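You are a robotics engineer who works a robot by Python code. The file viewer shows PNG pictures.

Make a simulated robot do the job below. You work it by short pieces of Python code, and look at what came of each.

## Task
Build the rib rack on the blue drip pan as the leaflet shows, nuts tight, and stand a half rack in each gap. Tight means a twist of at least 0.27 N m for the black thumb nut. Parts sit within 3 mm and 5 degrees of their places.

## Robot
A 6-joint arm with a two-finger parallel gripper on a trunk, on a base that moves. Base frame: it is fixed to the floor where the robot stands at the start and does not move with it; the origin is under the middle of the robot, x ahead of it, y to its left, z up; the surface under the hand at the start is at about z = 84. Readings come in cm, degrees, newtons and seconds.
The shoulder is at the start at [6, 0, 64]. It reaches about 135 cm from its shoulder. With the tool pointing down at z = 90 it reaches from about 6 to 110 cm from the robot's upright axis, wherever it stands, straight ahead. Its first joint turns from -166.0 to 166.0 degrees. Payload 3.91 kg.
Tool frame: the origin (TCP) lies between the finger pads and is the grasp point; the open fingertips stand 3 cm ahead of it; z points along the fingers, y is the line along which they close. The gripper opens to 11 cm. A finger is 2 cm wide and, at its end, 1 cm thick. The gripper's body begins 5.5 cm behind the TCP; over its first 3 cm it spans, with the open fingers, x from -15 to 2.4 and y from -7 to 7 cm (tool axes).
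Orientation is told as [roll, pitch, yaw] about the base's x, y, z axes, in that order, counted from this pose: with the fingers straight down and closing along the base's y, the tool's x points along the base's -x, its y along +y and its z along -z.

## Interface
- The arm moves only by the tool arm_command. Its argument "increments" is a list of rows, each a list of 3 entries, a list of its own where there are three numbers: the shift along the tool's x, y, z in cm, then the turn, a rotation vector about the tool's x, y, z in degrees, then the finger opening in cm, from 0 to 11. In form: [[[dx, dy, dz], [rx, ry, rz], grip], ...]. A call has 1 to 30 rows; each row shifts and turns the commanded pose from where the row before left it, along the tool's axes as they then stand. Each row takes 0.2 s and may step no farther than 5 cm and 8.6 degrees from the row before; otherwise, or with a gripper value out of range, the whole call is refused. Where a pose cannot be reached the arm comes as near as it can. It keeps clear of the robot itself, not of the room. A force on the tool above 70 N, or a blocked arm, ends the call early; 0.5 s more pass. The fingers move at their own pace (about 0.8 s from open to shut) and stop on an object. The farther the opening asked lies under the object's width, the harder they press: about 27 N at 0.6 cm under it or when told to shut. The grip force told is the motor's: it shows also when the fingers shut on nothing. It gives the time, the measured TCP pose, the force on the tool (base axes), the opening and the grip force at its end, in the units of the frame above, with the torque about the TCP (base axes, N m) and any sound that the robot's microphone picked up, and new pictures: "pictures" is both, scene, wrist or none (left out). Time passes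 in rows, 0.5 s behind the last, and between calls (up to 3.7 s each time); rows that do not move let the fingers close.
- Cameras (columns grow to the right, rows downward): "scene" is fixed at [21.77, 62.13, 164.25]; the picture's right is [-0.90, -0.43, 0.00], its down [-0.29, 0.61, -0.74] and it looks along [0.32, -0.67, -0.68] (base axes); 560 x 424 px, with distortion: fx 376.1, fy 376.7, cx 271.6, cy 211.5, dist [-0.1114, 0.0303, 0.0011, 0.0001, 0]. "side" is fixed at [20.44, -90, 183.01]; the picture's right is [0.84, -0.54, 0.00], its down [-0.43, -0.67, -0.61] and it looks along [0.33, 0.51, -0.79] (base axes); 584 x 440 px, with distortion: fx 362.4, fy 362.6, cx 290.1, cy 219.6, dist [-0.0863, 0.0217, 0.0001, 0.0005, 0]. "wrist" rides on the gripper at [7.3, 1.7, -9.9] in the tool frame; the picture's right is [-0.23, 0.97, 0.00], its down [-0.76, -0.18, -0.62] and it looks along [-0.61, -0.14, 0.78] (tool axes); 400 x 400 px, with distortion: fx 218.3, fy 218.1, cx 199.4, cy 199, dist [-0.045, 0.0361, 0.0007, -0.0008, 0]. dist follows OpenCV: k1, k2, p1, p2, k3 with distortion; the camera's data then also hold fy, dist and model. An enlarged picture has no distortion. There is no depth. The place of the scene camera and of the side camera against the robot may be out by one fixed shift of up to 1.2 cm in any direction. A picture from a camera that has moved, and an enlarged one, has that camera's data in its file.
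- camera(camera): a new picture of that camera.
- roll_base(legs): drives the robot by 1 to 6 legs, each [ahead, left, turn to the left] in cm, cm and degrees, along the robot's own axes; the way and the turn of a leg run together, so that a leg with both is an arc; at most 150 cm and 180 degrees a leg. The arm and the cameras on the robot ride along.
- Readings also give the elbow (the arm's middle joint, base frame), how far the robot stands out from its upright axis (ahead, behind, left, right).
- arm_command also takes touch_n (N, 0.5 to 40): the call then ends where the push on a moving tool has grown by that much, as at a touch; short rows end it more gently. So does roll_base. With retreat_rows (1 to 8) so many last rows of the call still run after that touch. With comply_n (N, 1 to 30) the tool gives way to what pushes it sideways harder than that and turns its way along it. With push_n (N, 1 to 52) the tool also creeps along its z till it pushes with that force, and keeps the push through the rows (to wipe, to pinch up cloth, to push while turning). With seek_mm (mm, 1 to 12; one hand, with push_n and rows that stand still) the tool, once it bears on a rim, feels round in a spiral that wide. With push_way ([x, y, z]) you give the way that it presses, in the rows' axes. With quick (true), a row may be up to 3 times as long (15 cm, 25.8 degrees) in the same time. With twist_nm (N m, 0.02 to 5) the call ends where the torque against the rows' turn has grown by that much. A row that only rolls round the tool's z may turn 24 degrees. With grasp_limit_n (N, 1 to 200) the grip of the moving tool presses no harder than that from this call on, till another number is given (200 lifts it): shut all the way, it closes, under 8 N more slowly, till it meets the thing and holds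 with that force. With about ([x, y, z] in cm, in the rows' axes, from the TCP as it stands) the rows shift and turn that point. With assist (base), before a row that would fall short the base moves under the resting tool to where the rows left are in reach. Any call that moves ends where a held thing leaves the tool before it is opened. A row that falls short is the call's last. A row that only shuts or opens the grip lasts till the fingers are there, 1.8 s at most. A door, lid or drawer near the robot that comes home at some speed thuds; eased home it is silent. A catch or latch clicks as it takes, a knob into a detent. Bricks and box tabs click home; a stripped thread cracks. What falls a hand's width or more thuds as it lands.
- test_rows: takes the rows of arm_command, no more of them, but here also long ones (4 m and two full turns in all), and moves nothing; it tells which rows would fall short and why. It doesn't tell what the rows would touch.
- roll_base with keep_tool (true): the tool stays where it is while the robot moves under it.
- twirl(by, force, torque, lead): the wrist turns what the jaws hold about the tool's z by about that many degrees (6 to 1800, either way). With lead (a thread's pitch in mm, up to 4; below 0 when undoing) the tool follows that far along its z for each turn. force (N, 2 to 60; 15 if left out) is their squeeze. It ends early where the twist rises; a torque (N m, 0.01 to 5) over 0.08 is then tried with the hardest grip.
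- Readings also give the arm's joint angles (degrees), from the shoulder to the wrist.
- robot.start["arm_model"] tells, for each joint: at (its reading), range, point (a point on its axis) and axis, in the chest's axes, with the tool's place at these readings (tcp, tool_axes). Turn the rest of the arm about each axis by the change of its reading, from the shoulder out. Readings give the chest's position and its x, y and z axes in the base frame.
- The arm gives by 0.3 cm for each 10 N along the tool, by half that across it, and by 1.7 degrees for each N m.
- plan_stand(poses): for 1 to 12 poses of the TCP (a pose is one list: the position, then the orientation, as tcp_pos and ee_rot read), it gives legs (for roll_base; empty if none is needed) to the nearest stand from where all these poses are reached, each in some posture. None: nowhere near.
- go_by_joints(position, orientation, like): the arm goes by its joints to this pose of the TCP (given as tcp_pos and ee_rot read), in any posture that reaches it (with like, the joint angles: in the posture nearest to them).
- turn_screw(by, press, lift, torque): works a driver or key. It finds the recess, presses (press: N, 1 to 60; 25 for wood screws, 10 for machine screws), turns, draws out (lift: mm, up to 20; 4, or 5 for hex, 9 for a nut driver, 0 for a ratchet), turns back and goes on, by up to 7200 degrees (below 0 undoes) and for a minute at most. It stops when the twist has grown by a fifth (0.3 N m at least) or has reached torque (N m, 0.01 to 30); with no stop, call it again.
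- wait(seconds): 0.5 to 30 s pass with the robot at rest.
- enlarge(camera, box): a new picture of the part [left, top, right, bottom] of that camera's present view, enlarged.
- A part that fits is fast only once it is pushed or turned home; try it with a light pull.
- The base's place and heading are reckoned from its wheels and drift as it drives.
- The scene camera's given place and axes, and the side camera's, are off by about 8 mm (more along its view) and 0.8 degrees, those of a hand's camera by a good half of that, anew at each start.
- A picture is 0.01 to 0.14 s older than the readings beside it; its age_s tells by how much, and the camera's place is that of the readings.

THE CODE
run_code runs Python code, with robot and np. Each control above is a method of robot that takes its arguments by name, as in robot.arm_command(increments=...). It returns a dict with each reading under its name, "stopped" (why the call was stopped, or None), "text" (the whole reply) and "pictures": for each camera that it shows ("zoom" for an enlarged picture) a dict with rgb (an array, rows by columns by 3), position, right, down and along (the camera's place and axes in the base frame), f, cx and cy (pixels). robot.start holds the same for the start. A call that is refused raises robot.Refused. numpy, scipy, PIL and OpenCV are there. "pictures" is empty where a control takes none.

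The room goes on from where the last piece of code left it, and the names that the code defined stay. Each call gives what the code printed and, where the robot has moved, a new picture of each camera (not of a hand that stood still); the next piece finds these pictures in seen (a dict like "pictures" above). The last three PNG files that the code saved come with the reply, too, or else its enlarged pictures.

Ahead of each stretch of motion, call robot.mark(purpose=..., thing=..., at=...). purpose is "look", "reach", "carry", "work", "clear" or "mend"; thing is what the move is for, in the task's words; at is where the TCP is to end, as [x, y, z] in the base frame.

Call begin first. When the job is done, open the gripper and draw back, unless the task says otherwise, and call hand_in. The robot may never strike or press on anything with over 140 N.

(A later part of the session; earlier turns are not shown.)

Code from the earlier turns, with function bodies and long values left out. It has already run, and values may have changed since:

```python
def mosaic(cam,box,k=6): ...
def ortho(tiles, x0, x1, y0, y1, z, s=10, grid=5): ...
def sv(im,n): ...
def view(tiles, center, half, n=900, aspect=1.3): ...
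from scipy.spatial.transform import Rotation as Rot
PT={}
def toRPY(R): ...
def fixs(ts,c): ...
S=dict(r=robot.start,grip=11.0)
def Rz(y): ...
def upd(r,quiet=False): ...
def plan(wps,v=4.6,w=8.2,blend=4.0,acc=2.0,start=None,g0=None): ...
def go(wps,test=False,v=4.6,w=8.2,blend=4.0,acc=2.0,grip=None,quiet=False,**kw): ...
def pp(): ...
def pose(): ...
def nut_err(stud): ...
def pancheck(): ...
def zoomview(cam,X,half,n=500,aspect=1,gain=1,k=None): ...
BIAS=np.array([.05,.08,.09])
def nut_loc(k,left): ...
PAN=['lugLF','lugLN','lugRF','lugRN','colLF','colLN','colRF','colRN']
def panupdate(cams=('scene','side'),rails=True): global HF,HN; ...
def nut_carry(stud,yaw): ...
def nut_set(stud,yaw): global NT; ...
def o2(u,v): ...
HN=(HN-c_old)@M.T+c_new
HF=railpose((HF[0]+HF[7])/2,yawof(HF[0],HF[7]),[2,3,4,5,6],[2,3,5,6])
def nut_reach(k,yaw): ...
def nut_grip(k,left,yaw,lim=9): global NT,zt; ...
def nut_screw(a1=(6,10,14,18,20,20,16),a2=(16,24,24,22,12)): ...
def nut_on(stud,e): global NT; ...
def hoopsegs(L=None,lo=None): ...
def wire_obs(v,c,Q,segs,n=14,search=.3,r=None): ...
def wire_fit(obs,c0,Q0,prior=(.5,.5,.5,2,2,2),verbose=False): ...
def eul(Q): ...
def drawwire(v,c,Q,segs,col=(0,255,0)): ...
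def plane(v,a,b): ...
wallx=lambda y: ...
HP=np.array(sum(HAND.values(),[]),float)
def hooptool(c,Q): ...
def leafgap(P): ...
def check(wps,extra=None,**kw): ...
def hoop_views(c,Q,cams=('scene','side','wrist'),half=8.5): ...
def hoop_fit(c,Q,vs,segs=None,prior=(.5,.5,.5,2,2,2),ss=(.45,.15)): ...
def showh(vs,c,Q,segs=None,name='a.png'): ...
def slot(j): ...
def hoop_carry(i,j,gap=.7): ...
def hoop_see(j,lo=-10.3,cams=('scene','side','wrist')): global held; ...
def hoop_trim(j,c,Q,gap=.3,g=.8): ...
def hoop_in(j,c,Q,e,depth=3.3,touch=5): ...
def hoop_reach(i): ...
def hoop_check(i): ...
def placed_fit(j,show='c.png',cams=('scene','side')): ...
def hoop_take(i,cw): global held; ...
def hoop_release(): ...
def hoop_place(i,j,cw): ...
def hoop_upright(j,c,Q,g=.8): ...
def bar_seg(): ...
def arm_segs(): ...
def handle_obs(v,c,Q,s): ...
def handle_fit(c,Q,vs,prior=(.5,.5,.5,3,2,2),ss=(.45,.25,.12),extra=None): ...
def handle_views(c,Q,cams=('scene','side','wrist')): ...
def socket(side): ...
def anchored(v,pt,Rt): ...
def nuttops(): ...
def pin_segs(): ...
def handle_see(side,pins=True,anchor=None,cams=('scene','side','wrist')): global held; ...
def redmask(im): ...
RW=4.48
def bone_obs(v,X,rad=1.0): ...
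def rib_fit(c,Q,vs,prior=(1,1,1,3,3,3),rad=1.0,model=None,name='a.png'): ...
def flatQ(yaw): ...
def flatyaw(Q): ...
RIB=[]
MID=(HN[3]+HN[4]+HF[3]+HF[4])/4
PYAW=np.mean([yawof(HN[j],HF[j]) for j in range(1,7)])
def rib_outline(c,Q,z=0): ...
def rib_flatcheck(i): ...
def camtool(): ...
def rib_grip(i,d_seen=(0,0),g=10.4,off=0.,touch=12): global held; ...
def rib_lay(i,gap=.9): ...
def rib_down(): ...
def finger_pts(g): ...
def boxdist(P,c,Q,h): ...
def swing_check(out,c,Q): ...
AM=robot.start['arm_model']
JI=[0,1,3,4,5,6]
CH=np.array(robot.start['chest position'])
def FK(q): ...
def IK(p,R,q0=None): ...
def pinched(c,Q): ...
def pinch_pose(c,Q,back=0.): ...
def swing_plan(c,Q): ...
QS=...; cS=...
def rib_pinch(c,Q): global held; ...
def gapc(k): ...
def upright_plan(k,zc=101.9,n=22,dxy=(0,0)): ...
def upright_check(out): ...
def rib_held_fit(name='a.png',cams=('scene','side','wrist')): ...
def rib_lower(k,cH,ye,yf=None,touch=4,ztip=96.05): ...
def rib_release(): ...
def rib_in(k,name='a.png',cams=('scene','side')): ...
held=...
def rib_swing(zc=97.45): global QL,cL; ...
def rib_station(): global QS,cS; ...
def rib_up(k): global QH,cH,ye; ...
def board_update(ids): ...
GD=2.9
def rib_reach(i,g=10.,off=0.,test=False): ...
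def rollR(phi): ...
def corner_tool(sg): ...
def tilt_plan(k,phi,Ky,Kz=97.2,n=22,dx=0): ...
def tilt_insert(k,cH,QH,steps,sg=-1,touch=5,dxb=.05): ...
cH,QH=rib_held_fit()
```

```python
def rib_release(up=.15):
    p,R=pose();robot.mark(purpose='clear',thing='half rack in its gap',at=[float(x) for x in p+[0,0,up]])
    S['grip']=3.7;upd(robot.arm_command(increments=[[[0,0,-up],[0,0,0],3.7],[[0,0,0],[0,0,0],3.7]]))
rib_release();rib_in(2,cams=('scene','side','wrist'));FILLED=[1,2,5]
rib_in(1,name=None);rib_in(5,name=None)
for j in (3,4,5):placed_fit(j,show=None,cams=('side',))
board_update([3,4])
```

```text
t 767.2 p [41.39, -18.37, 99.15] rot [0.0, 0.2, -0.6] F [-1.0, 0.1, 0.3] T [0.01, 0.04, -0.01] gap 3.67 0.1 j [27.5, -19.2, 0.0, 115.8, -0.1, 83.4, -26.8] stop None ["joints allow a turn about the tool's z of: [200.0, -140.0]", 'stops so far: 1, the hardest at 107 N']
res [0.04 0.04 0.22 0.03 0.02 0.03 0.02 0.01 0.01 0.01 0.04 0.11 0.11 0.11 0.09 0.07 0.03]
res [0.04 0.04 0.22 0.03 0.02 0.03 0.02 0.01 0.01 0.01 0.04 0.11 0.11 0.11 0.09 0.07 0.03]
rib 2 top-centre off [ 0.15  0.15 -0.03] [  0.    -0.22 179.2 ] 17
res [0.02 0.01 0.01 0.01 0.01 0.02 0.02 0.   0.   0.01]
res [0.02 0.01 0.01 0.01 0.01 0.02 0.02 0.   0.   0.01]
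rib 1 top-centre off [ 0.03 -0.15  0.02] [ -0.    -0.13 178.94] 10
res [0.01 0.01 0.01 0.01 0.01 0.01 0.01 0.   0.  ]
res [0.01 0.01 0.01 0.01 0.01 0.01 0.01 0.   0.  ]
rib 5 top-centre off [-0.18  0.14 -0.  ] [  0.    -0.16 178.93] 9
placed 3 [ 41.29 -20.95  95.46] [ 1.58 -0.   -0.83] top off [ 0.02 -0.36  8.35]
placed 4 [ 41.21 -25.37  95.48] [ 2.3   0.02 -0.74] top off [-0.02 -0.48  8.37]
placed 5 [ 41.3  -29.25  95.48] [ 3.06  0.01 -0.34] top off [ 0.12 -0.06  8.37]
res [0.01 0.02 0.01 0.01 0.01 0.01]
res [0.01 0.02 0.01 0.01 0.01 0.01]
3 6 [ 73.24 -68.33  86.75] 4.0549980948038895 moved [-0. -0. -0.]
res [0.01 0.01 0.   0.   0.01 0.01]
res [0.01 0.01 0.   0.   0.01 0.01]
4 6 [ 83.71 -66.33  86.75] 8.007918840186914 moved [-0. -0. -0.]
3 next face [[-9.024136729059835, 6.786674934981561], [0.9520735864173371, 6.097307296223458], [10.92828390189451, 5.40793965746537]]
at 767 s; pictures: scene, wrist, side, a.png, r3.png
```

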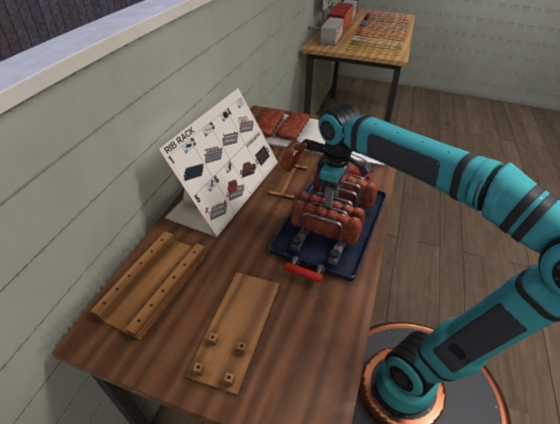

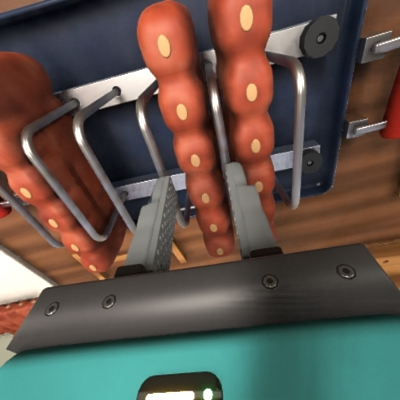

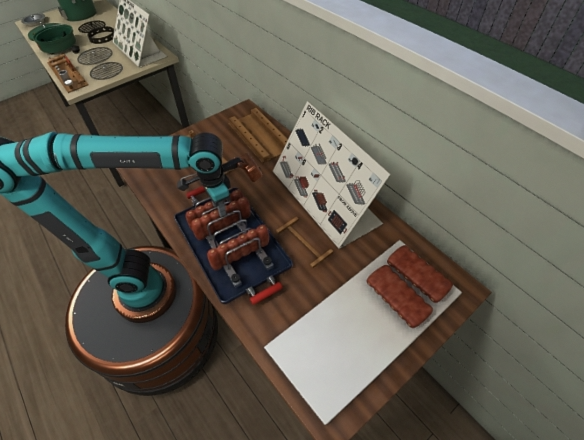

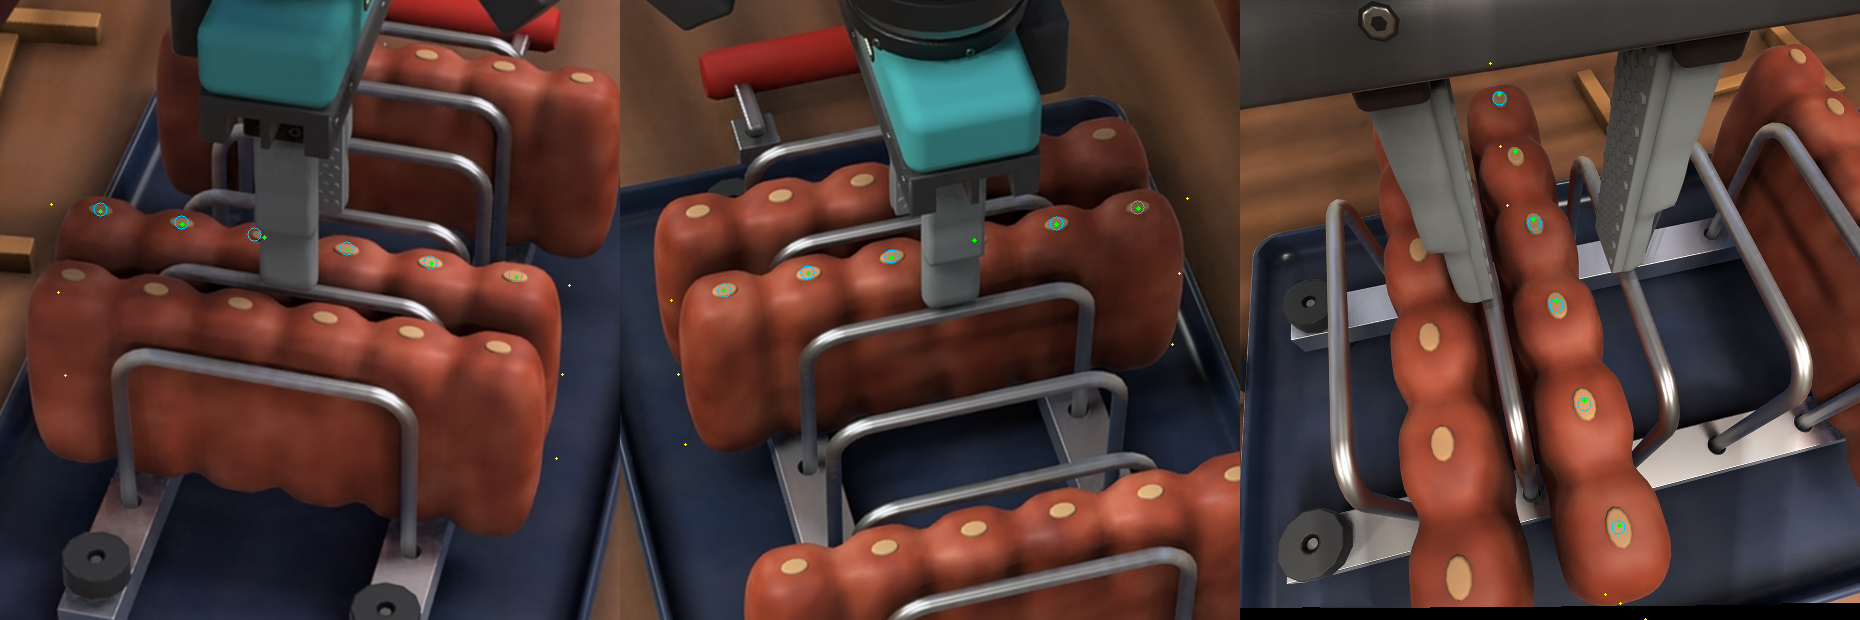

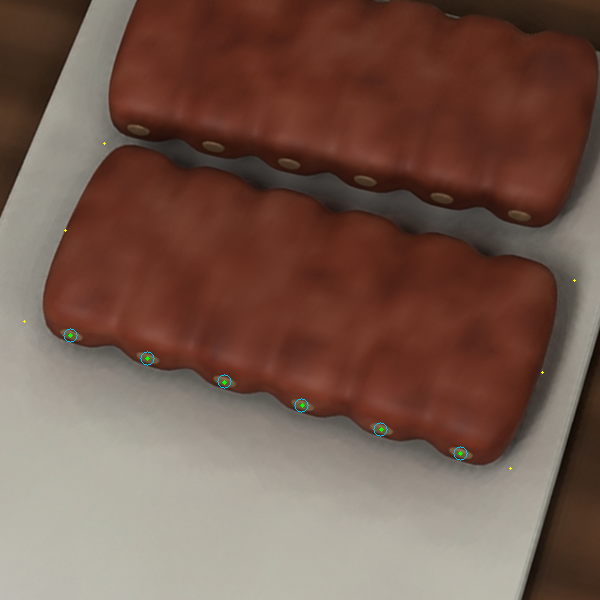

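```python
def rib_reach(i,g=10.,off=0.,test=False,back=(9,6)):
    c,Q=RIB[i];Rg=Rz(flatyaw(Q)-90);q=c+[0,0,GD]-BIAS-Q[:,2]*off;p,R=pose()
    wps=[(p+[0,0,4.5],R,4.5),([q[0]-back[0],q[1]+back[1],101.],Rz(-75),g),(q+[0,0,7],Rg,g),(q+[0,0,2.4],Rg,g)]
    kw=dict(v=4.8,blend=[2.5,7,3.2],acc=2.8);gp=check(wps,**kw)
    rows,out=plan(wps,**kw);t=robot.test_rows(increments=rows)['text'];print(t)
    if test:return
    if min(gp[:2])<5 or 'every row' not in t:print('NOT RUN');return False
    robot.mark(purpose='reach',thing='half rack',at=[float(x) for x in q])
    r=go(wps,**kw);pp();return not r['stopped']
if rib_reach(3,g=9.9,off=-.15): tw=rib_flatcheck(3)
```

```text
18 rows; leaflet gap 13.7 wall gap 21.8 hand low 97.5
every row is in reach
t 771.0 p [70.33, -66.97, 97.59] rot [0.1, 0.3, -82.9] F [0.2, 0.4, 0.2] T [0.02, -0.02, -0.02] gap 9.85 0.1 j [46.2, 35.7, 0.0, 49.6, 0.2, 94.7, 36.8] stop stopped in row 17: the arm was blocked; the commanded pose is now the measured one ["joints allow a turn about the tool's z of: [130.0, -210.0]", 'the upper arm leant on something, up to 92 N', 'hardest press of base, trunk or arm so far: 40 N', 'stops so far: 2, the hardest at 107 N', 'stopped in row 17: the arm was blocked; the commanded pose is now the measured one']
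pose [ 70.37 -66.93  97.55] [  0.16   0.3  -82.83]
at 771 s; hardest press of base, trunk or arm so far: 40 N; pictures: scene, wrist, side
```

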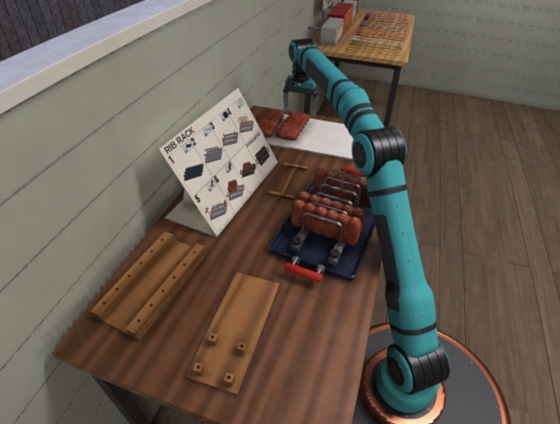

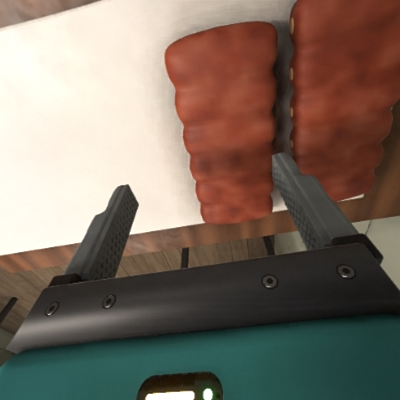

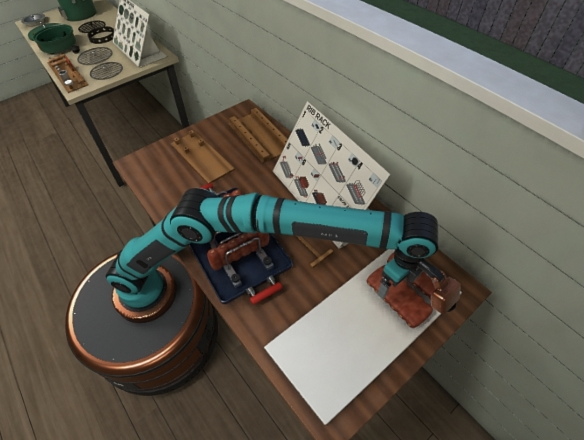

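```python
print(S['r']['text'])
am=robot.start['arm_model'];print(am)
v1=zoomview('scene',np.array([28,-22,86.]),22,n=800);v2=zoomview('side',np.array([28,-22,86.]),22,n=800)
sv(np.hstack([v1['rgb'],v2['rgb']]),'b.png')
for k in (1,2,5): rib_in(k,name='c.png' if k==2 else None)
print(PT)
```

```text
time: 771.0
tcp_pos: [70.33, -66.97, 97.59]
ee_rot: [0.1, 0.3, -82.9]
wrist_force: [0.2, 0.4, 0.2]
torque: [0.02, -0.02, -0.02]
finger_gap: 9.85
grasp_force: 0.1
joint angles: [46.2, 35.7, 0.0, 49.6, 0.2, 94.7, 36.8]
elbow: [32.46, -27.75, 109.68]
joints allow a turn about the tool's z of: [130.0, -210.0]
the upper arm leant on something, up to 92 N
robot x, y, heading: [0.08, 0.03, 0.0]
stands out: [76.9, 30.5, 30.5, 82.4]
chest position: [5.99, -0.11, 63.88]
chest axes: [[1.0, -0.0001, -0.002], [0.0001, 1.0, 0.0028], [0.002, -0.0028, 1.0]]
hardest press of base, trunk or arm so far: 40 N
stops so far: 2, the hardest at 107 N
stopped in row 17: the arm was blocked; the commanded pose is now the measured one
{'at': [57.64, -14.26, 0.0, 102.49, 0.02, 91.76, -57.64], 'range': [[-164.0, 164.0], [-84.0, 118.0], [0.0, 0.0], [2.0, 147.0], [-164.0, 164.0], [-115.0, 115.0], [-172.0, 172.0]], 'point': [[-0.07, 0.04, -14.94], [-0.09, 0.05, 0.06], [-2.46, 3.76, 17.29], [-5.59, 8.64, 58.64], [3.69, -6.02, 63.83], [23.6, -37.44, 65.03], [23.61, -37.44, 58.03]], 'axis': [[0.0014, -0.0007, -1.0], [0.8447, 0.5352, 0.0008], [0.0, 0.0, 0.0], [0.8447, 0.5352, 0.0008], [0.5349, -0.8443, 0.0323], [0.8447, 0.5353, 0.0011], [0.0018, -0.0008, -1.0]], 'slides': [False, False, False, False, False, False, False], 'tcp': [23.64, -37.45, 44.53], 'tool_axes': [[-1.0, 0.0001, -0.0018], [0.0001, 1.0, -0.0008], [0.0018, -0.0008, -1.0]]}
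res [0.01 0.   0.01 0.   0.   0.   0.02 0.06]
res [0.01 0.   0.01 0.   0.   0.   0.02 0.06]
rib 1 top-centre off [ 0.02 -0.04  0.09] [  0.01  -0.6  178.09] 8
res [0.02 0.   0.01 0.03 0.01 0.02]
res [0.01 0.   0.01 0.03 0.01 0.02]
rib 2 top-centre off [0.07 0.67 0.44] [  0.03  -1.1  177.36] 6
res [0.02 0.02 0.05 0.04 0.03 0.01 0.01 0.01 0.01]
res [0.02 0.02 0.05 0.04 0.03 0.01 0.01 0.01 0.01]
rib 5 top-centre off [-0.14  0.17 -0.05] [  0.     0.26 178.64] 9
{'A0': array([ 57.13, -21.34,  86.72]), 'A1': array([ 57.64, -25.77,  86.71]), 'A2': array([ 58.14, -30.05,  86.72]), 'A3': array([ 58.65, -34.32,  86.72]), 'A4': array([ 59.15, -38.6 ,  86.71]), 'A5': array([ 59.66, -42.88,  86.71]), 'A6': array([ 60.16, -47.16,  86.71]), 'A7': array([ 60.68, -51.58,  86.71]), 'B0': array([ 62.49, -20.71,  86.71]), 'B1': array([ 63.02, -25.13,  86.71]), 'B2': array([ 63.52, -29.41,  86.72]), 'B3': array([ 64.02, -33.69,  86.71]), 'B4': array([ 64.52, -37.96,  86.71]), 'B5': array([ 65.03, -42.25,  86.71]), 'B6': array([ 65.53, -46.53,  86.71]), 'B7': array([ 66.05, -50.95,  86.71]), 'L0': array([ 83.8 ,  -5.67, 108.67]), 'L1': array([ 83.71, -15.  , 108.69]), 'L10': array([ 73.03, -28.66,  90.43]), 'L11': array([ 78.76, -38.86, 100.51]), 'L2': array([ 82.36, -32.33, 106.65]), 'L3': array([ 82.27, -41.56, 106.68]), 'L4': array([ 75.9 , -41.54,  95.64]), 'L5': array([ 72.63, -41.52,  89.96]), 'L6': array([73.34, -6.05, 90.58]), 'L7': array([ 72.22, -16.31,  88.81]), 'L8': array([ 79.  , -26.93, 100.75]), 'L9': array([ 79.62,  -6.78, 101.45]), 'colLF': array([46.89, -7.56, 85.51]), 'colLN': array([35.87, -7.47, 85.51]), 'colRF': array([ 46.6 , -38.  ,  85.51]), 'colRN': array([ 35.59, -37.91,  85.52]), 'hsA': array([72.23, 34.02, 86.79]), 'hsB': array([69.62, 33.98, 86.78]), 'hsC': array([72.45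,  3.95, 86.77]), 'hsD': array([69.64,  3.95, 86.77]), 'hsE': array([83.41, 34.02, 86.78]), 'lugLF': array([44.94, -2.33, 86.93]), 'lugLN': array([37.92, -2.28, 86.93]), 'lugRF': array([ 44.55, -43.19,  86.92]), 'lugRN': array([ 37.54, -43.13,  86.92]), 'n0': array([ 52.71, -49.76,  85.45]), 'n1': array([54.95, 17.26, 86.27]), 'n2': array([50.63, 13.9 , 86.26]), 'n3': array([48.08, 18.84, 86.26]), 'nbA': array([58.09,  7.12, 84.71]), 'nbB': array([42.27, 35.26, 84.71]), 'tbA': array([ 99.63, -83.36,  83.74]), 'tbB': array([86.03, 45.93, 83.72])}
at 771 s; hardest press of base, trunk or arm so far: 40 N; pictures: b.png, c.png
```

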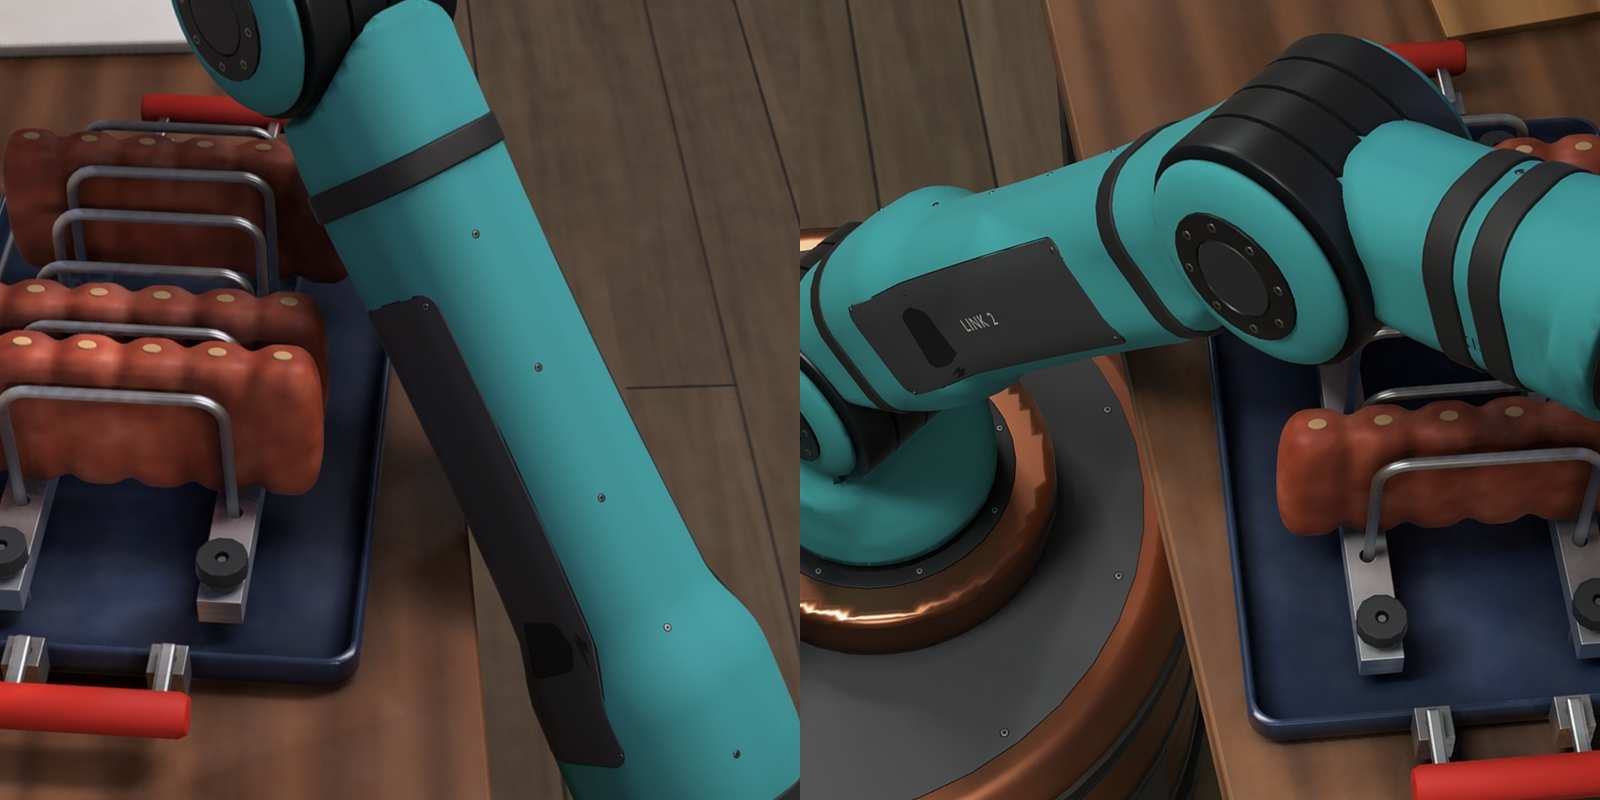

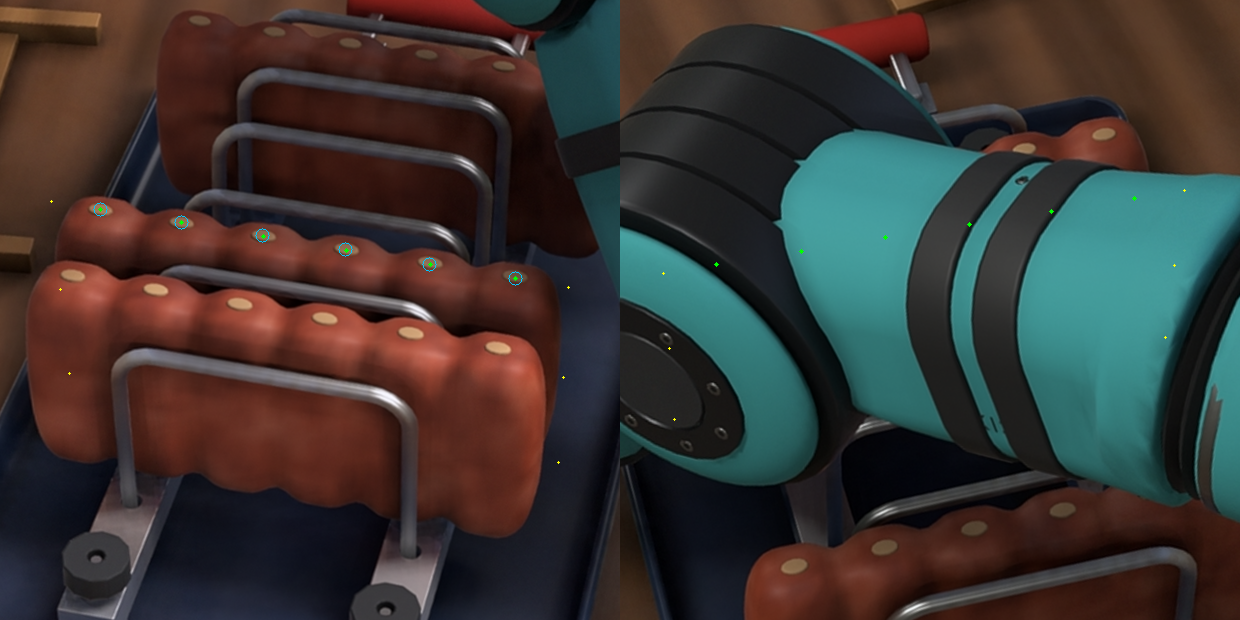

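```python
print(HP.min(0),HP.max(0),len(HP))
print({k:robot.start[k] for k in robot.start if k not in('pictures','arm_model','text')})
ts=fixs(mosaic('scene',[330,100,430,424],3),'scene');im1=ortho(ts,0,50,-100,50,83.85,8)
ts=fixs(mosaic('side',[100,140,350,440],3),'side');im2=ortho(ts,0,50,-100,50,83.85,8)
sv(np.vstack([im1,im2]),'t.png')
```

```text
[-15.2  -6.  -25. ] [10.   6.  -5.5] 32
{'stopped': None, 'time': 0.0, 'tcp_pos': [30.0, -37.56, 108.22], 'ee_rot': [0.0, 0.1, 0.1], 'wrist_force': [1.0, -0.1, 0.4], 'torque': [-0.04, 0.01, -0.02], 'finger_gap': 10.99, 'grasp_force': 0.1, 'joint angles': [57.6, -14.3, 0.0, 102.5, 0.0, 91.8, -57.6], 'elbow': [0.82, 8.49, 122.63], 'robot x, y, heading': [0.1, 0.02, 0.0], 'stands out': [45.2, 30.5, 30.5, 44.6], 'chest position': [6.02, 0.01, 64.0], 'chest axes': [[1.0, 0.0, -0.0014], [0.0, 1.0, 0.0007], [0.0014, -0.0007, 1.0]]}
at 771 s; hardest press of base, trunk or arm so far: 40 N; pictures: t.png
```

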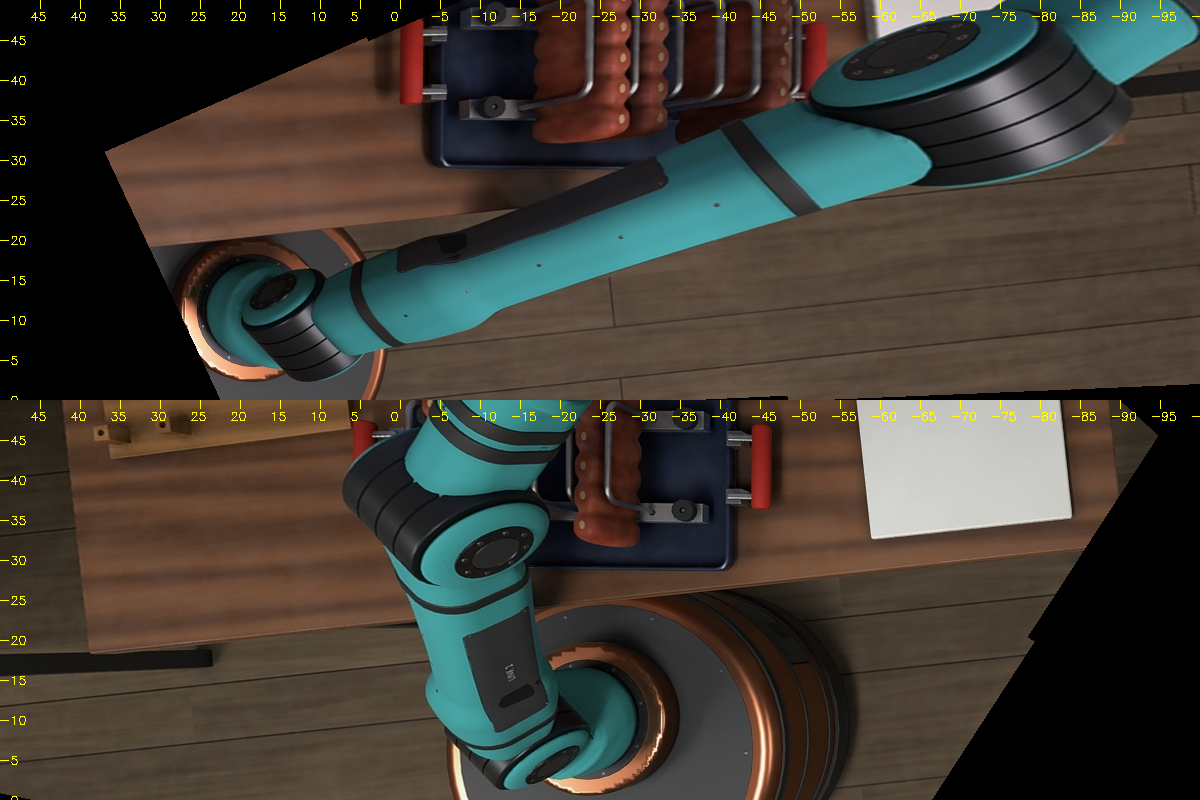

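```python
def links(q):
    R=np.eye(3);t=np.zeros(3);P=[]
    for i,a in zip(JI,q):
        ax=np.array(AM['axis'][i]);pt=np.array(AM['point'][i]);P.append(CH+R@pt+t);M=Rot.from_rotvec(ax/np.linalg.norm(ax)*np.radians(a-AM['at'][i])).as_matrix()
        t=t+R@(pt-M@pt);R=R@M
    return np.array(P)  # j1, shoulder, elbow, j5, wrist, j7
def tabledist(P):
    dx=np.maximum((22.5-.105*P[:,1]-P[:,0])*.9945,0);dz=np.maximum(np.maximum(P[:,2]-83.85,74-P[:,2]),0);return np.hypot(dx,dz)
def armgaps(q,b=(0,0)):
    L=links(q)+[b[0],b[1],0];s=np.linspace(0,1,60)[:,None];up=L[1]+(L[2]-L[1])*s;fo=np.vstack([L[2]+(L[3]-L[2])*s,L[3]+(L[4]-L[3])*s])
    rk=lambda P:min(boxdist(P,np.array([41.25,-22.74,91.6]),np.eye(3),np.array([10.3,11.5,7.8])).min(),boxdist(P,np.array([41.25,-22.74,86]),np.eye(3),np.array([12.5,25.5,2.5])).min())
    return np.array([tabledist(up).min(),rk(up),tabledist(fo).min(),rk(fo),leafgap(fo).min()])
qn=np.array(S['r']['joint angles'])[JI];print('now',armgaps(qn),links(qn)[2])
print('r2 grasp',armgaps(np.array([50.7,29.7,67.8,-.2,82.2,34.8])),'pinch',armgaps(np.array([69.6,-33.,144.7,93.4,68.9,-21.5])),'prepinch',armgaps(np.array([77.5,-34.7,145.3,90.1,76.2,-20.1])))
def mirror(q,R):
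    M=np.diag([1,-1,1]);return np.array([q[0],2*MID[1]-q[1],q[2]]),M@R@np.diag([1,-1,1])
def simpath(poses,b,q0):
    Q=[];G=[]
    for p_,R_ in poses:
        q0=IK(p_-[b[0],b[1],0],R_,q0);Q.append(q0);G.append(armgaps(q0,b))
    return np.array(Q),np.array(G)
Rlay=Rz(90+PYAW);Rp=Rot.from_euler('y',-85,degrees=True).as_matrix()@Rlay
print(Rp)
sw=[(np.array([40,-22.7,100.6])+(np.array([31.5,-22.7,98.7])-[40,-22.7,100.6])*t+[0,0,2.2*np.sin(np.pi*t)],Rot.from_euler('y',-85*t,degrees=True).as_matrix()@Rlay) for t in np.linspace(0,1,12)]
sw.append((np.array([35,-22.7,98.5]),Rp))
for b in[(0,-46),(0,-50),(-3,-48),(-6,-46),(-6,-50),(-10,-45)]:
    Q,G=simpath(sw,b,np.array([-35,-18,113,0,85,-55.]))
    Q3,G3=simpath([(RIB[3][0]+[0,0,2.9],Rz(-86))],b,np.array([20,15,90,0,80,70.]))
    Q4,G4=simpath([(RIB[4][0]+[0,0,2.9],Rz(98))],b,np.array([20,15,90,0,80,-110.]))
    print(b,'swing',Q[-2],'j4max %.1f'%Q[:,2].max(),G.min(0),'\n   r3',Q3[0],G3[0],'\n   r4',Q4[0],G4[0])
```

```text
now [ 5.58  3.86 25.71 10.16 25.25] [ 32.41 -27.59 109.56]
r2 grasp [ 8.57  9.1  26.98 14.42 30.06] pinch [17.67 26.41 19.6  16.69 56.22] prepinch [17.1  25.75 21.74 20.15 59.31]
[[-0.   -0.09  1.  ]
 [-1.    0.01  0.  ]
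 [-0.01 -1.   -0.09]]
(0, -46) swing [-77.39 -33.53 144.79 -89.78  76.42  21.45] j4max 144.8 [22.69 25.69 19.37 16.4  40.56] 
   r3 [18.4  12.35 93.98  0.02 73.77 67.59] [15.3  15.26 26.3  28.71 25.6 ] 
   r4 [  14.7    21.55   81.1     0.02   77.44 -112.71] [11.17 10.33 26.3  25.75 20.96]
(0, -50) swing [-79.2  -28.51 142.32 -89.67  78.08  24.07] j4max 142.3 [22.8  25.73 19.37 16.4  40.56] 
   r3 [15.29 11.25 95.41  0.02 73.43 70.7 ] [16.01 16.12 26.3  30.77 25.6 ] 
   r4 [  11.91   20.63   82.45    0.03   77.01 -109.92] [11.8  11.51 26.3  27.92 21.2 ]
(-3, -48) swing [-72.   -30.   143.11 -92.38  71.46  23.46] j4max 143.1 [25.68 28.33 19.37 16.4  40.56] 
   r3 [16.18 14.51 91.09  0.02 74.5  69.81] [17.35 17.09 26.3  29.57 25.6 ] 
   r4 [  12.84   24.04   77.38    0.02   78.68 -110.85] [12.76 11.89 26.3  26.2  21.12]
(-6, -46) swing [-64.26 -30.94 143.58 -95.4   64.32  23.48] j4max 143.6 [28.32 31.04 19.37 16.4  40.56] 
   r3 [16.99 17.84 86.48  0.02 75.78 69.  ] [18.54 18.01 26.3  28.28 25.6 ] 
   r4 [  13.69   27.6    71.86    0.02   80.63 -111.7 ] [13.46 12.17 26.3  24.38 21.04]
(-6, -50) swing [-67.65 -26.38 141.16 -94.86  67.6   25.51] j4max 141.2 [28.49 30.58 19.37 16.4  40.56] 
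   r3 [14.09 16.79 87.94  0.02 75.36 71.9 ] [19.23 18.95 26.3  30.38 25.6 ] 
   r4 [  11.08   26.68   73.31    0.03   80.11 -109.09] [14.1  13.43 26.3  26.64 21.26]
(-10, -45) swing [-55.64 -29.49 142.86 -99.78  56.54  25.51] j4max 142.9 [31.87 34.33 19.37 16.4  40.56] 
   r3 [16.84 21.92 80.56  0.02 77.62 69.15] [20.12 19.27 26.3  27.27 25.6 ] 
   r4 [  13.7    32.24   64.39    0.02   83.46 -111.71] [14.16 12.51 26.3  22.76 21.04]
at 771 s; hardest press of base, trunk or arm so far: 40 N; pictures: none, as the robot has not moved
```

```python
p,R=pose();qb=p+[-7,3.5,1.0]
Q,G=simpath([(p+(qb-p)*t,R) for t in np.linspace(0,1,5)],(0,0),qn);print(G[:,:2].T)
q0=Q[-1];gs=[]
for t in np.linspace(0,1,12):
    b=(-2*t,-47*t);Q,G=simpath([(qb,R)],b,q0);q0=Q[0];gs.append(G[0])
print(np.array(gs).T,q0)
robot.mark(purpose='mend',thing='arm off the table edge',at=[float(x) for x in qb])
r=go([(qb,R,9.9)],v=2.2,acc=1.6);pp();print(r['text'])
panupdate_before={k:PT[k].copy() for k in PAN};HN0,HF0=HN.copy(),HF.copy()
for k in (1,2,5): rib_in(k,name='c.png' if k==2 else None)
```

```text
[[5.32 6.35 7.25 8.08 8.85]
 [3.41 5.22 6.88 8.41 9.84]]
[[ 8.85 10.11 11.33 12.52 13.68 14.82 15.95 17.05 18.13 19.17 20.16 21.09]
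 [ 9.84 11.44 12.9  14.28 15.6  16.84 18.04 19.07 19.89 20.65 21.33 21.93]
 [31.01 32.77 34.25 35.2  35.2  35.2  35.2  35.2  35.2  35.2  35.2  35.2 ]
 [16.05 18.18 19.94 21.34 22.46 23.47 24.55 25.73 27.05 28.5  30.1  31.83]
 [27.77 27.88 27.93 27.93 27.93 27.93 27.93 27.93 27.93 27.93 27.93 27.93]] [15.62  2.3  96.87  0.36 80.88 67.15]
t 772.7 p [63.45, -63.44, 98.56] rot [0.1, 0.3, -82.9] F [-0.4, 0.0, 0.1] T [0.03, -0.01, 0.0] gap 9.85 0.1 j [48.0, 26.3, 0.0, 63.9, 0.3, 89.8, 34.9] stop None ["joints allow a turn about the tool's z of: [130.0, -200.0]", 'the upper arm leant on something, up to 37 N', 'hardest press of base, trunk or arm so far: 40 N', 'stops so far: 2, the hardest at 107 N']
pose [ 63.47 -63.45  98.51] [  0.14   0.35 -82.84]
time: 772.7
tcp_pos: [63.45, -63.44, 98.56]
ee_rot: [0.1, 0.3, -82.9]
wrist_force: [-0.4, 0.0, 0.1]
torque: [0.03, -0.01, 0.0]
finger_gap: 9.85
grasp_force: 0.1
joint angles: [48.0, 26.3, 0.0, 63.9, 0.3, 89.8, 34.9]
elbow: [26.58, -22.39, 114.79]
joints allow a turn about the tool's z of: [130.0, -200.0]
the upper arm leant on something, up to 37 N
robot x, y, heading: [0.1, 0.02, 0.0]
stands out: [70.0, 30.5, 30.5, 78.9]
chest position: [6.2, -0.16, 63.94]
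chest axes: [[1.0, 0.0, -0.0038], [0.0, 1.0, 0.0031], [0.0038, -0.0031, 1.0]]
hardest press of base, trunk or arm so far: 40 N
stops so far: 2, the hardest at 107 N
res [0.01 0.03 0.02 0.02 0.03 0.03]
res [0.01 0.03 0.02 0.02 0.03 0.02]
rib 1 top-centre off [ 0.17 -0.5  -0.39] [ -0.01   0.27 178.61] 6
res [0.02 0.01 0.04 0.02 0.04 0.05 0.02]
res [0.02 0.01 0.04 0.02 0.04 0.06 0.02]
rib 2 top-centre off [ 0.21  0.12 -0.08] [  0.     0.24 178.61] 7
res [0.01 0.01 0.02 0.01 0.03 0.01 0.1  0.02 0.01 0.01 0.   0.01]
res [0.01 0.01 0.02 0.01 0.03 0.01 0.1  0.02 0.01 0.01 0.   0.01]
rib 5 top-centre off [-0.18  0.13  0.  ] [  0.    -0.13 178.75] 12
at 773 s; hardest press of base, trunk or arm so far: 40 N; pictures: scene, wrist, side, c.png
```

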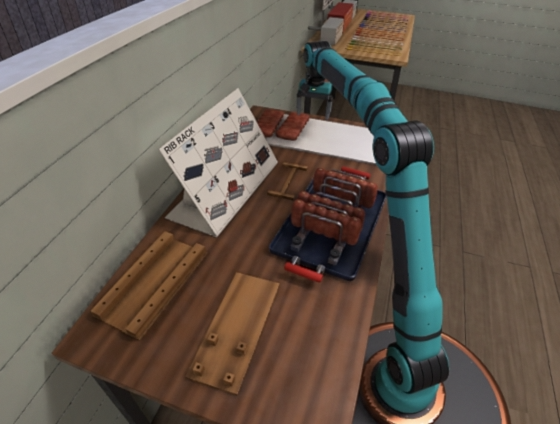

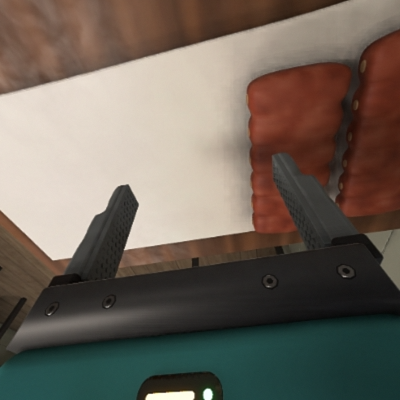

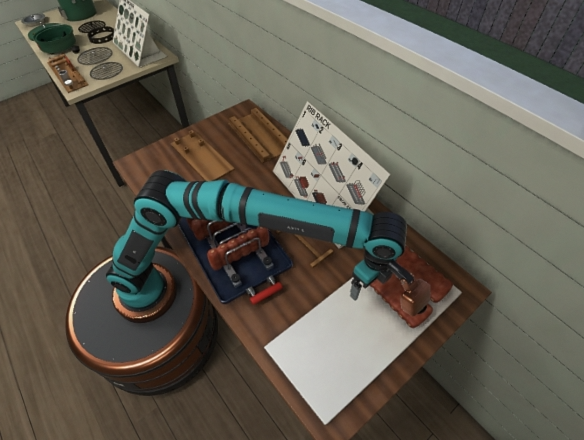

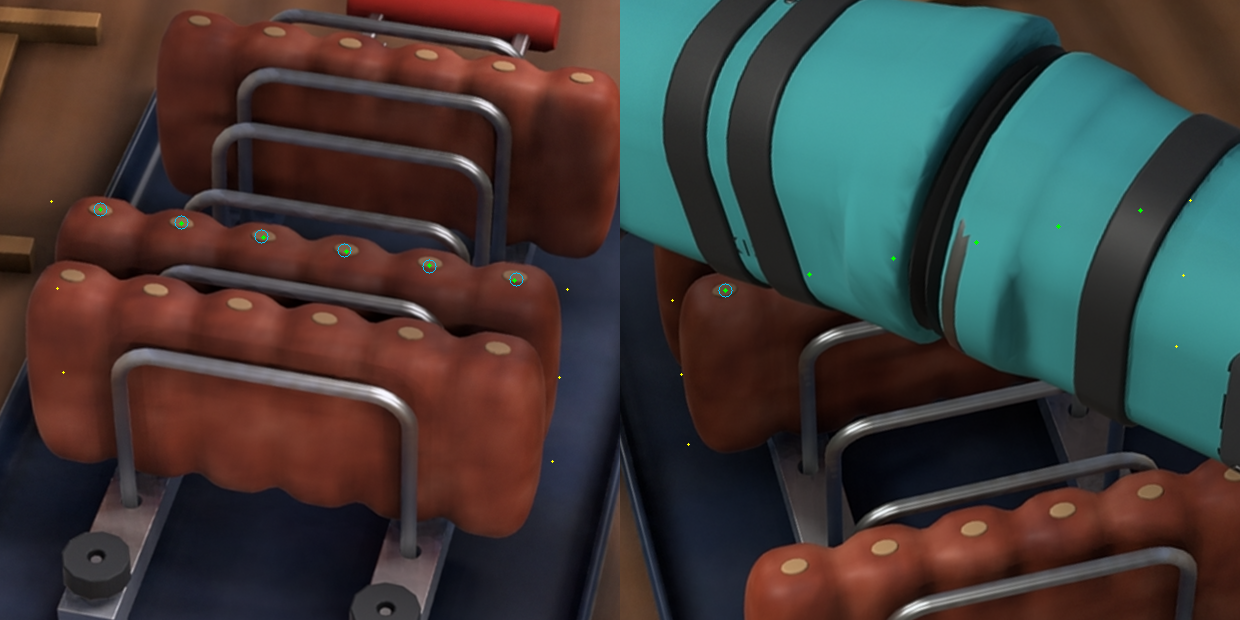

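```python
def wrist_board(i,name=None):
    c,Q=RIB[i];v=zoomview('wrist',c+Q@[0,0,RW],11,n=800)
    c2,Q2,n=rib_fit(c,Q,[v],prior=(1.5,1.5,.01,.01,3,.01),rad=1.3,name=name);print('wrist sees',i,n,c2-c,flatyaw(Q2)-flatyaw(Q));return c2,Q2
W0=wrist_board(3,'a.png');cam0=camtool();print(cam0[0],toRPY(cam0[1]))
ts0=fixs(mosaic('wrist',[0,0,400,270],2),'wrist')
p,R=pose();robot.mark(purpose='reach',thing='half rack, from a stand where the arm clears the table',at=[float(x) for x in p])
r=upd(robot.roll_base(legs=[[-2,-47,0]],keep_tool=True));print(r['text'])
W1=wrist_board(3,'b.png');cam1=camtool();print(cam1[0],toRPY(cam1[1]))
print(robot.camera(camera='scene')['pictures']['scene']['position'])
```

```text
no bones
wrist sees 3 0 [0. 0. 0.] 0.0
[ 63.5  -63.46  98.45] [  0.18   0.4  -82.77]
t 782.7 p [63.66, -62.95, 98.6] rot [0.0, 0.3, -82.6] F [-0.1, -0.5, 0.3] T [-0.03, -0.02, 0.02] gap 9.85 0.1 j [15.6, 1.9, 0.0, 96.8, 0.3, 81.2, 67.2] stop None ['hardest press of base, trunk or arm so far: 40 N', 'stops so far: 2, the hardest at 107 N']
time: 782.7
tcp_pos: [63.66, -62.95, 98.6]
ee_rot: [0.0, 0.3, -82.6]
wrist_force: [-0.1, -0.5, 0.3]
torque: [-0.03, -0.02, 0.02]
finger_gap: 9.85
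grasp_force: 0.1
joint angles: [15.6, 1.9, 0.0, 96.8, 0.3, 81.2, 67.2]
elbow: [10.55, -48.35, 123.35]
robot x, y, heading: [-1.61, -46.85, 0.2]
stands out: [72.0, 30.5, 30.5, 31.9]
chest position: [4.3, -46.87, 63.97]
chest axes: [[1.0, 0.007, -0.0032], [-0.007, 1.0, 0.0006], [0.0032, -0.0006, 1.0]]
hardest press of base, trunk or arm so far: 40 N
stops so far: 2, the hardest at 107 N
no bones
wrist sees 3 0 [0. 0. 0.] 0.0
[ 63.65 -62.92  98.44] [  0.01   0.34 -82.38]
[ 21.77  62.12 164.25]
at 783 s; hardest press of base, trunk or arm so far: 40 N; pictures: scene, wrist, side, a.png, b.png
```

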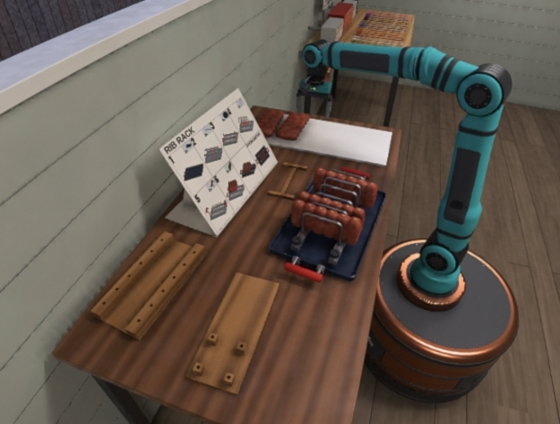

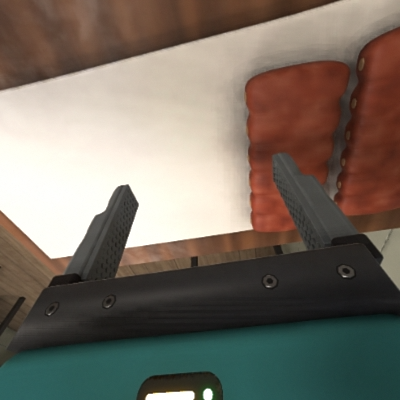

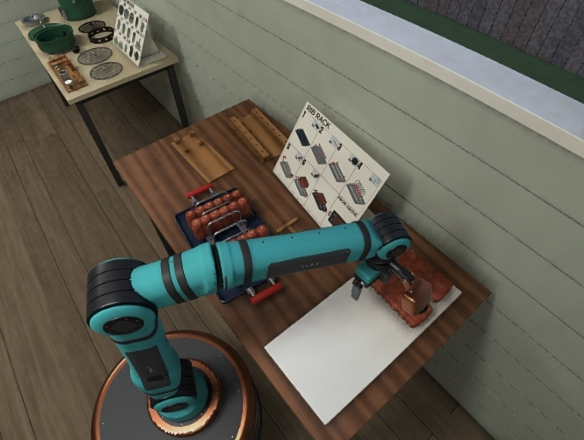

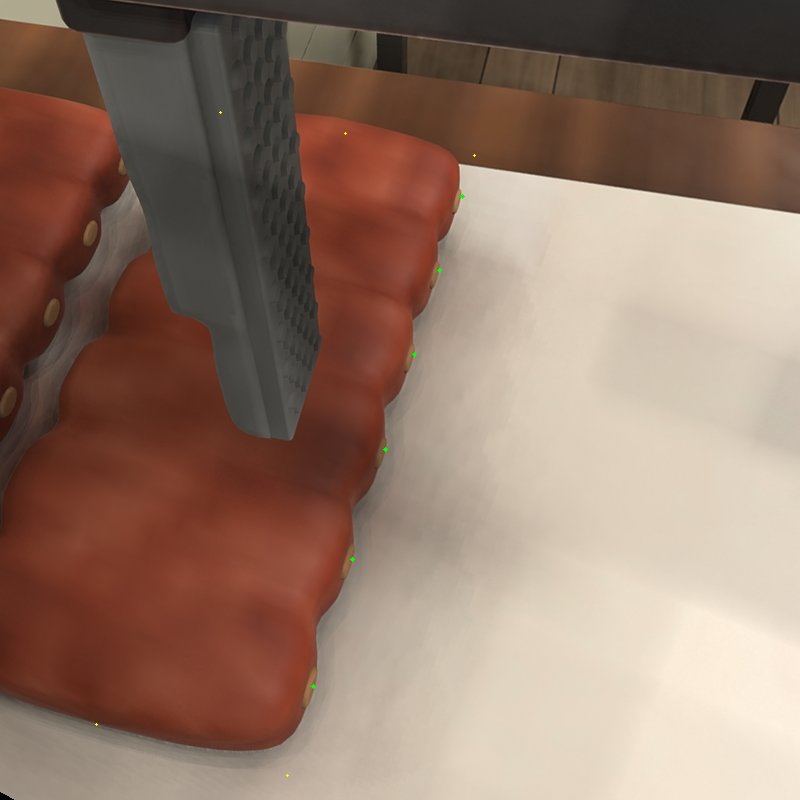

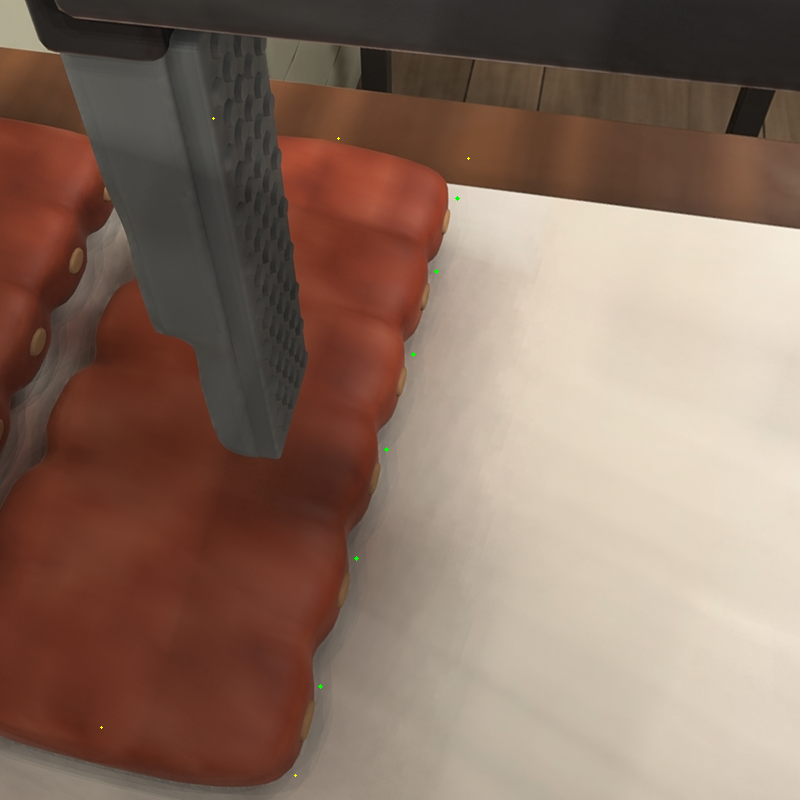

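```python
ts1=fixs(mosaic('wrist',[0,0,400,270],2),'wrist')
res=[]
for ts in(ts0,ts1):
    c,Q=RIB[4];v=view(ts,c+Q@[0,0,RW],11,800,1)
    c2,Q2,n=rib_fit(c+([0,0,0] if ts is ts0 else [0,.8,0]),Q,[v],prior=(1.5,1.5,.01,.01,3,.01),rad=.9,name='a.png' if ts is ts1 else None);print(n,c2-c,flatyaw(Q2)-flatyaw(Q));res.append((c2,Q2))
ims=[ortho(ts,35,90,-92,-50,85.15,20) for ts in(ts0,ts1)]
sv(np.hstack(ims),'b.png')
print(S['r']['robot x, y, heading'],S['r']['chest axes'])
```

```text
res [0.18 0.03 0.01 0.01 0.03 0.05]
res [0.17 0.03 0.01 0.01 0.03 0.05]
6 [-0.05  0.17 -0.01] 0.38542383562823623
res [0.22 0.05 0.02 0.01 0.04 0.08]
res [0.22 0.05 0.02 0.01 0.04 0.08]
6 [-0.17  1.02 -0.01] 0.6454686376236136
[-1.61, -46.85, 0.2] [[1.0, 0.007, -0.0032], [-0.007, 1.0, 0.0006], [0.0032, -0.0006, 1.0]]
at 783 s; hardest press of base, trunk or arm so far: 40 N; pictures: a.png, b.png
```

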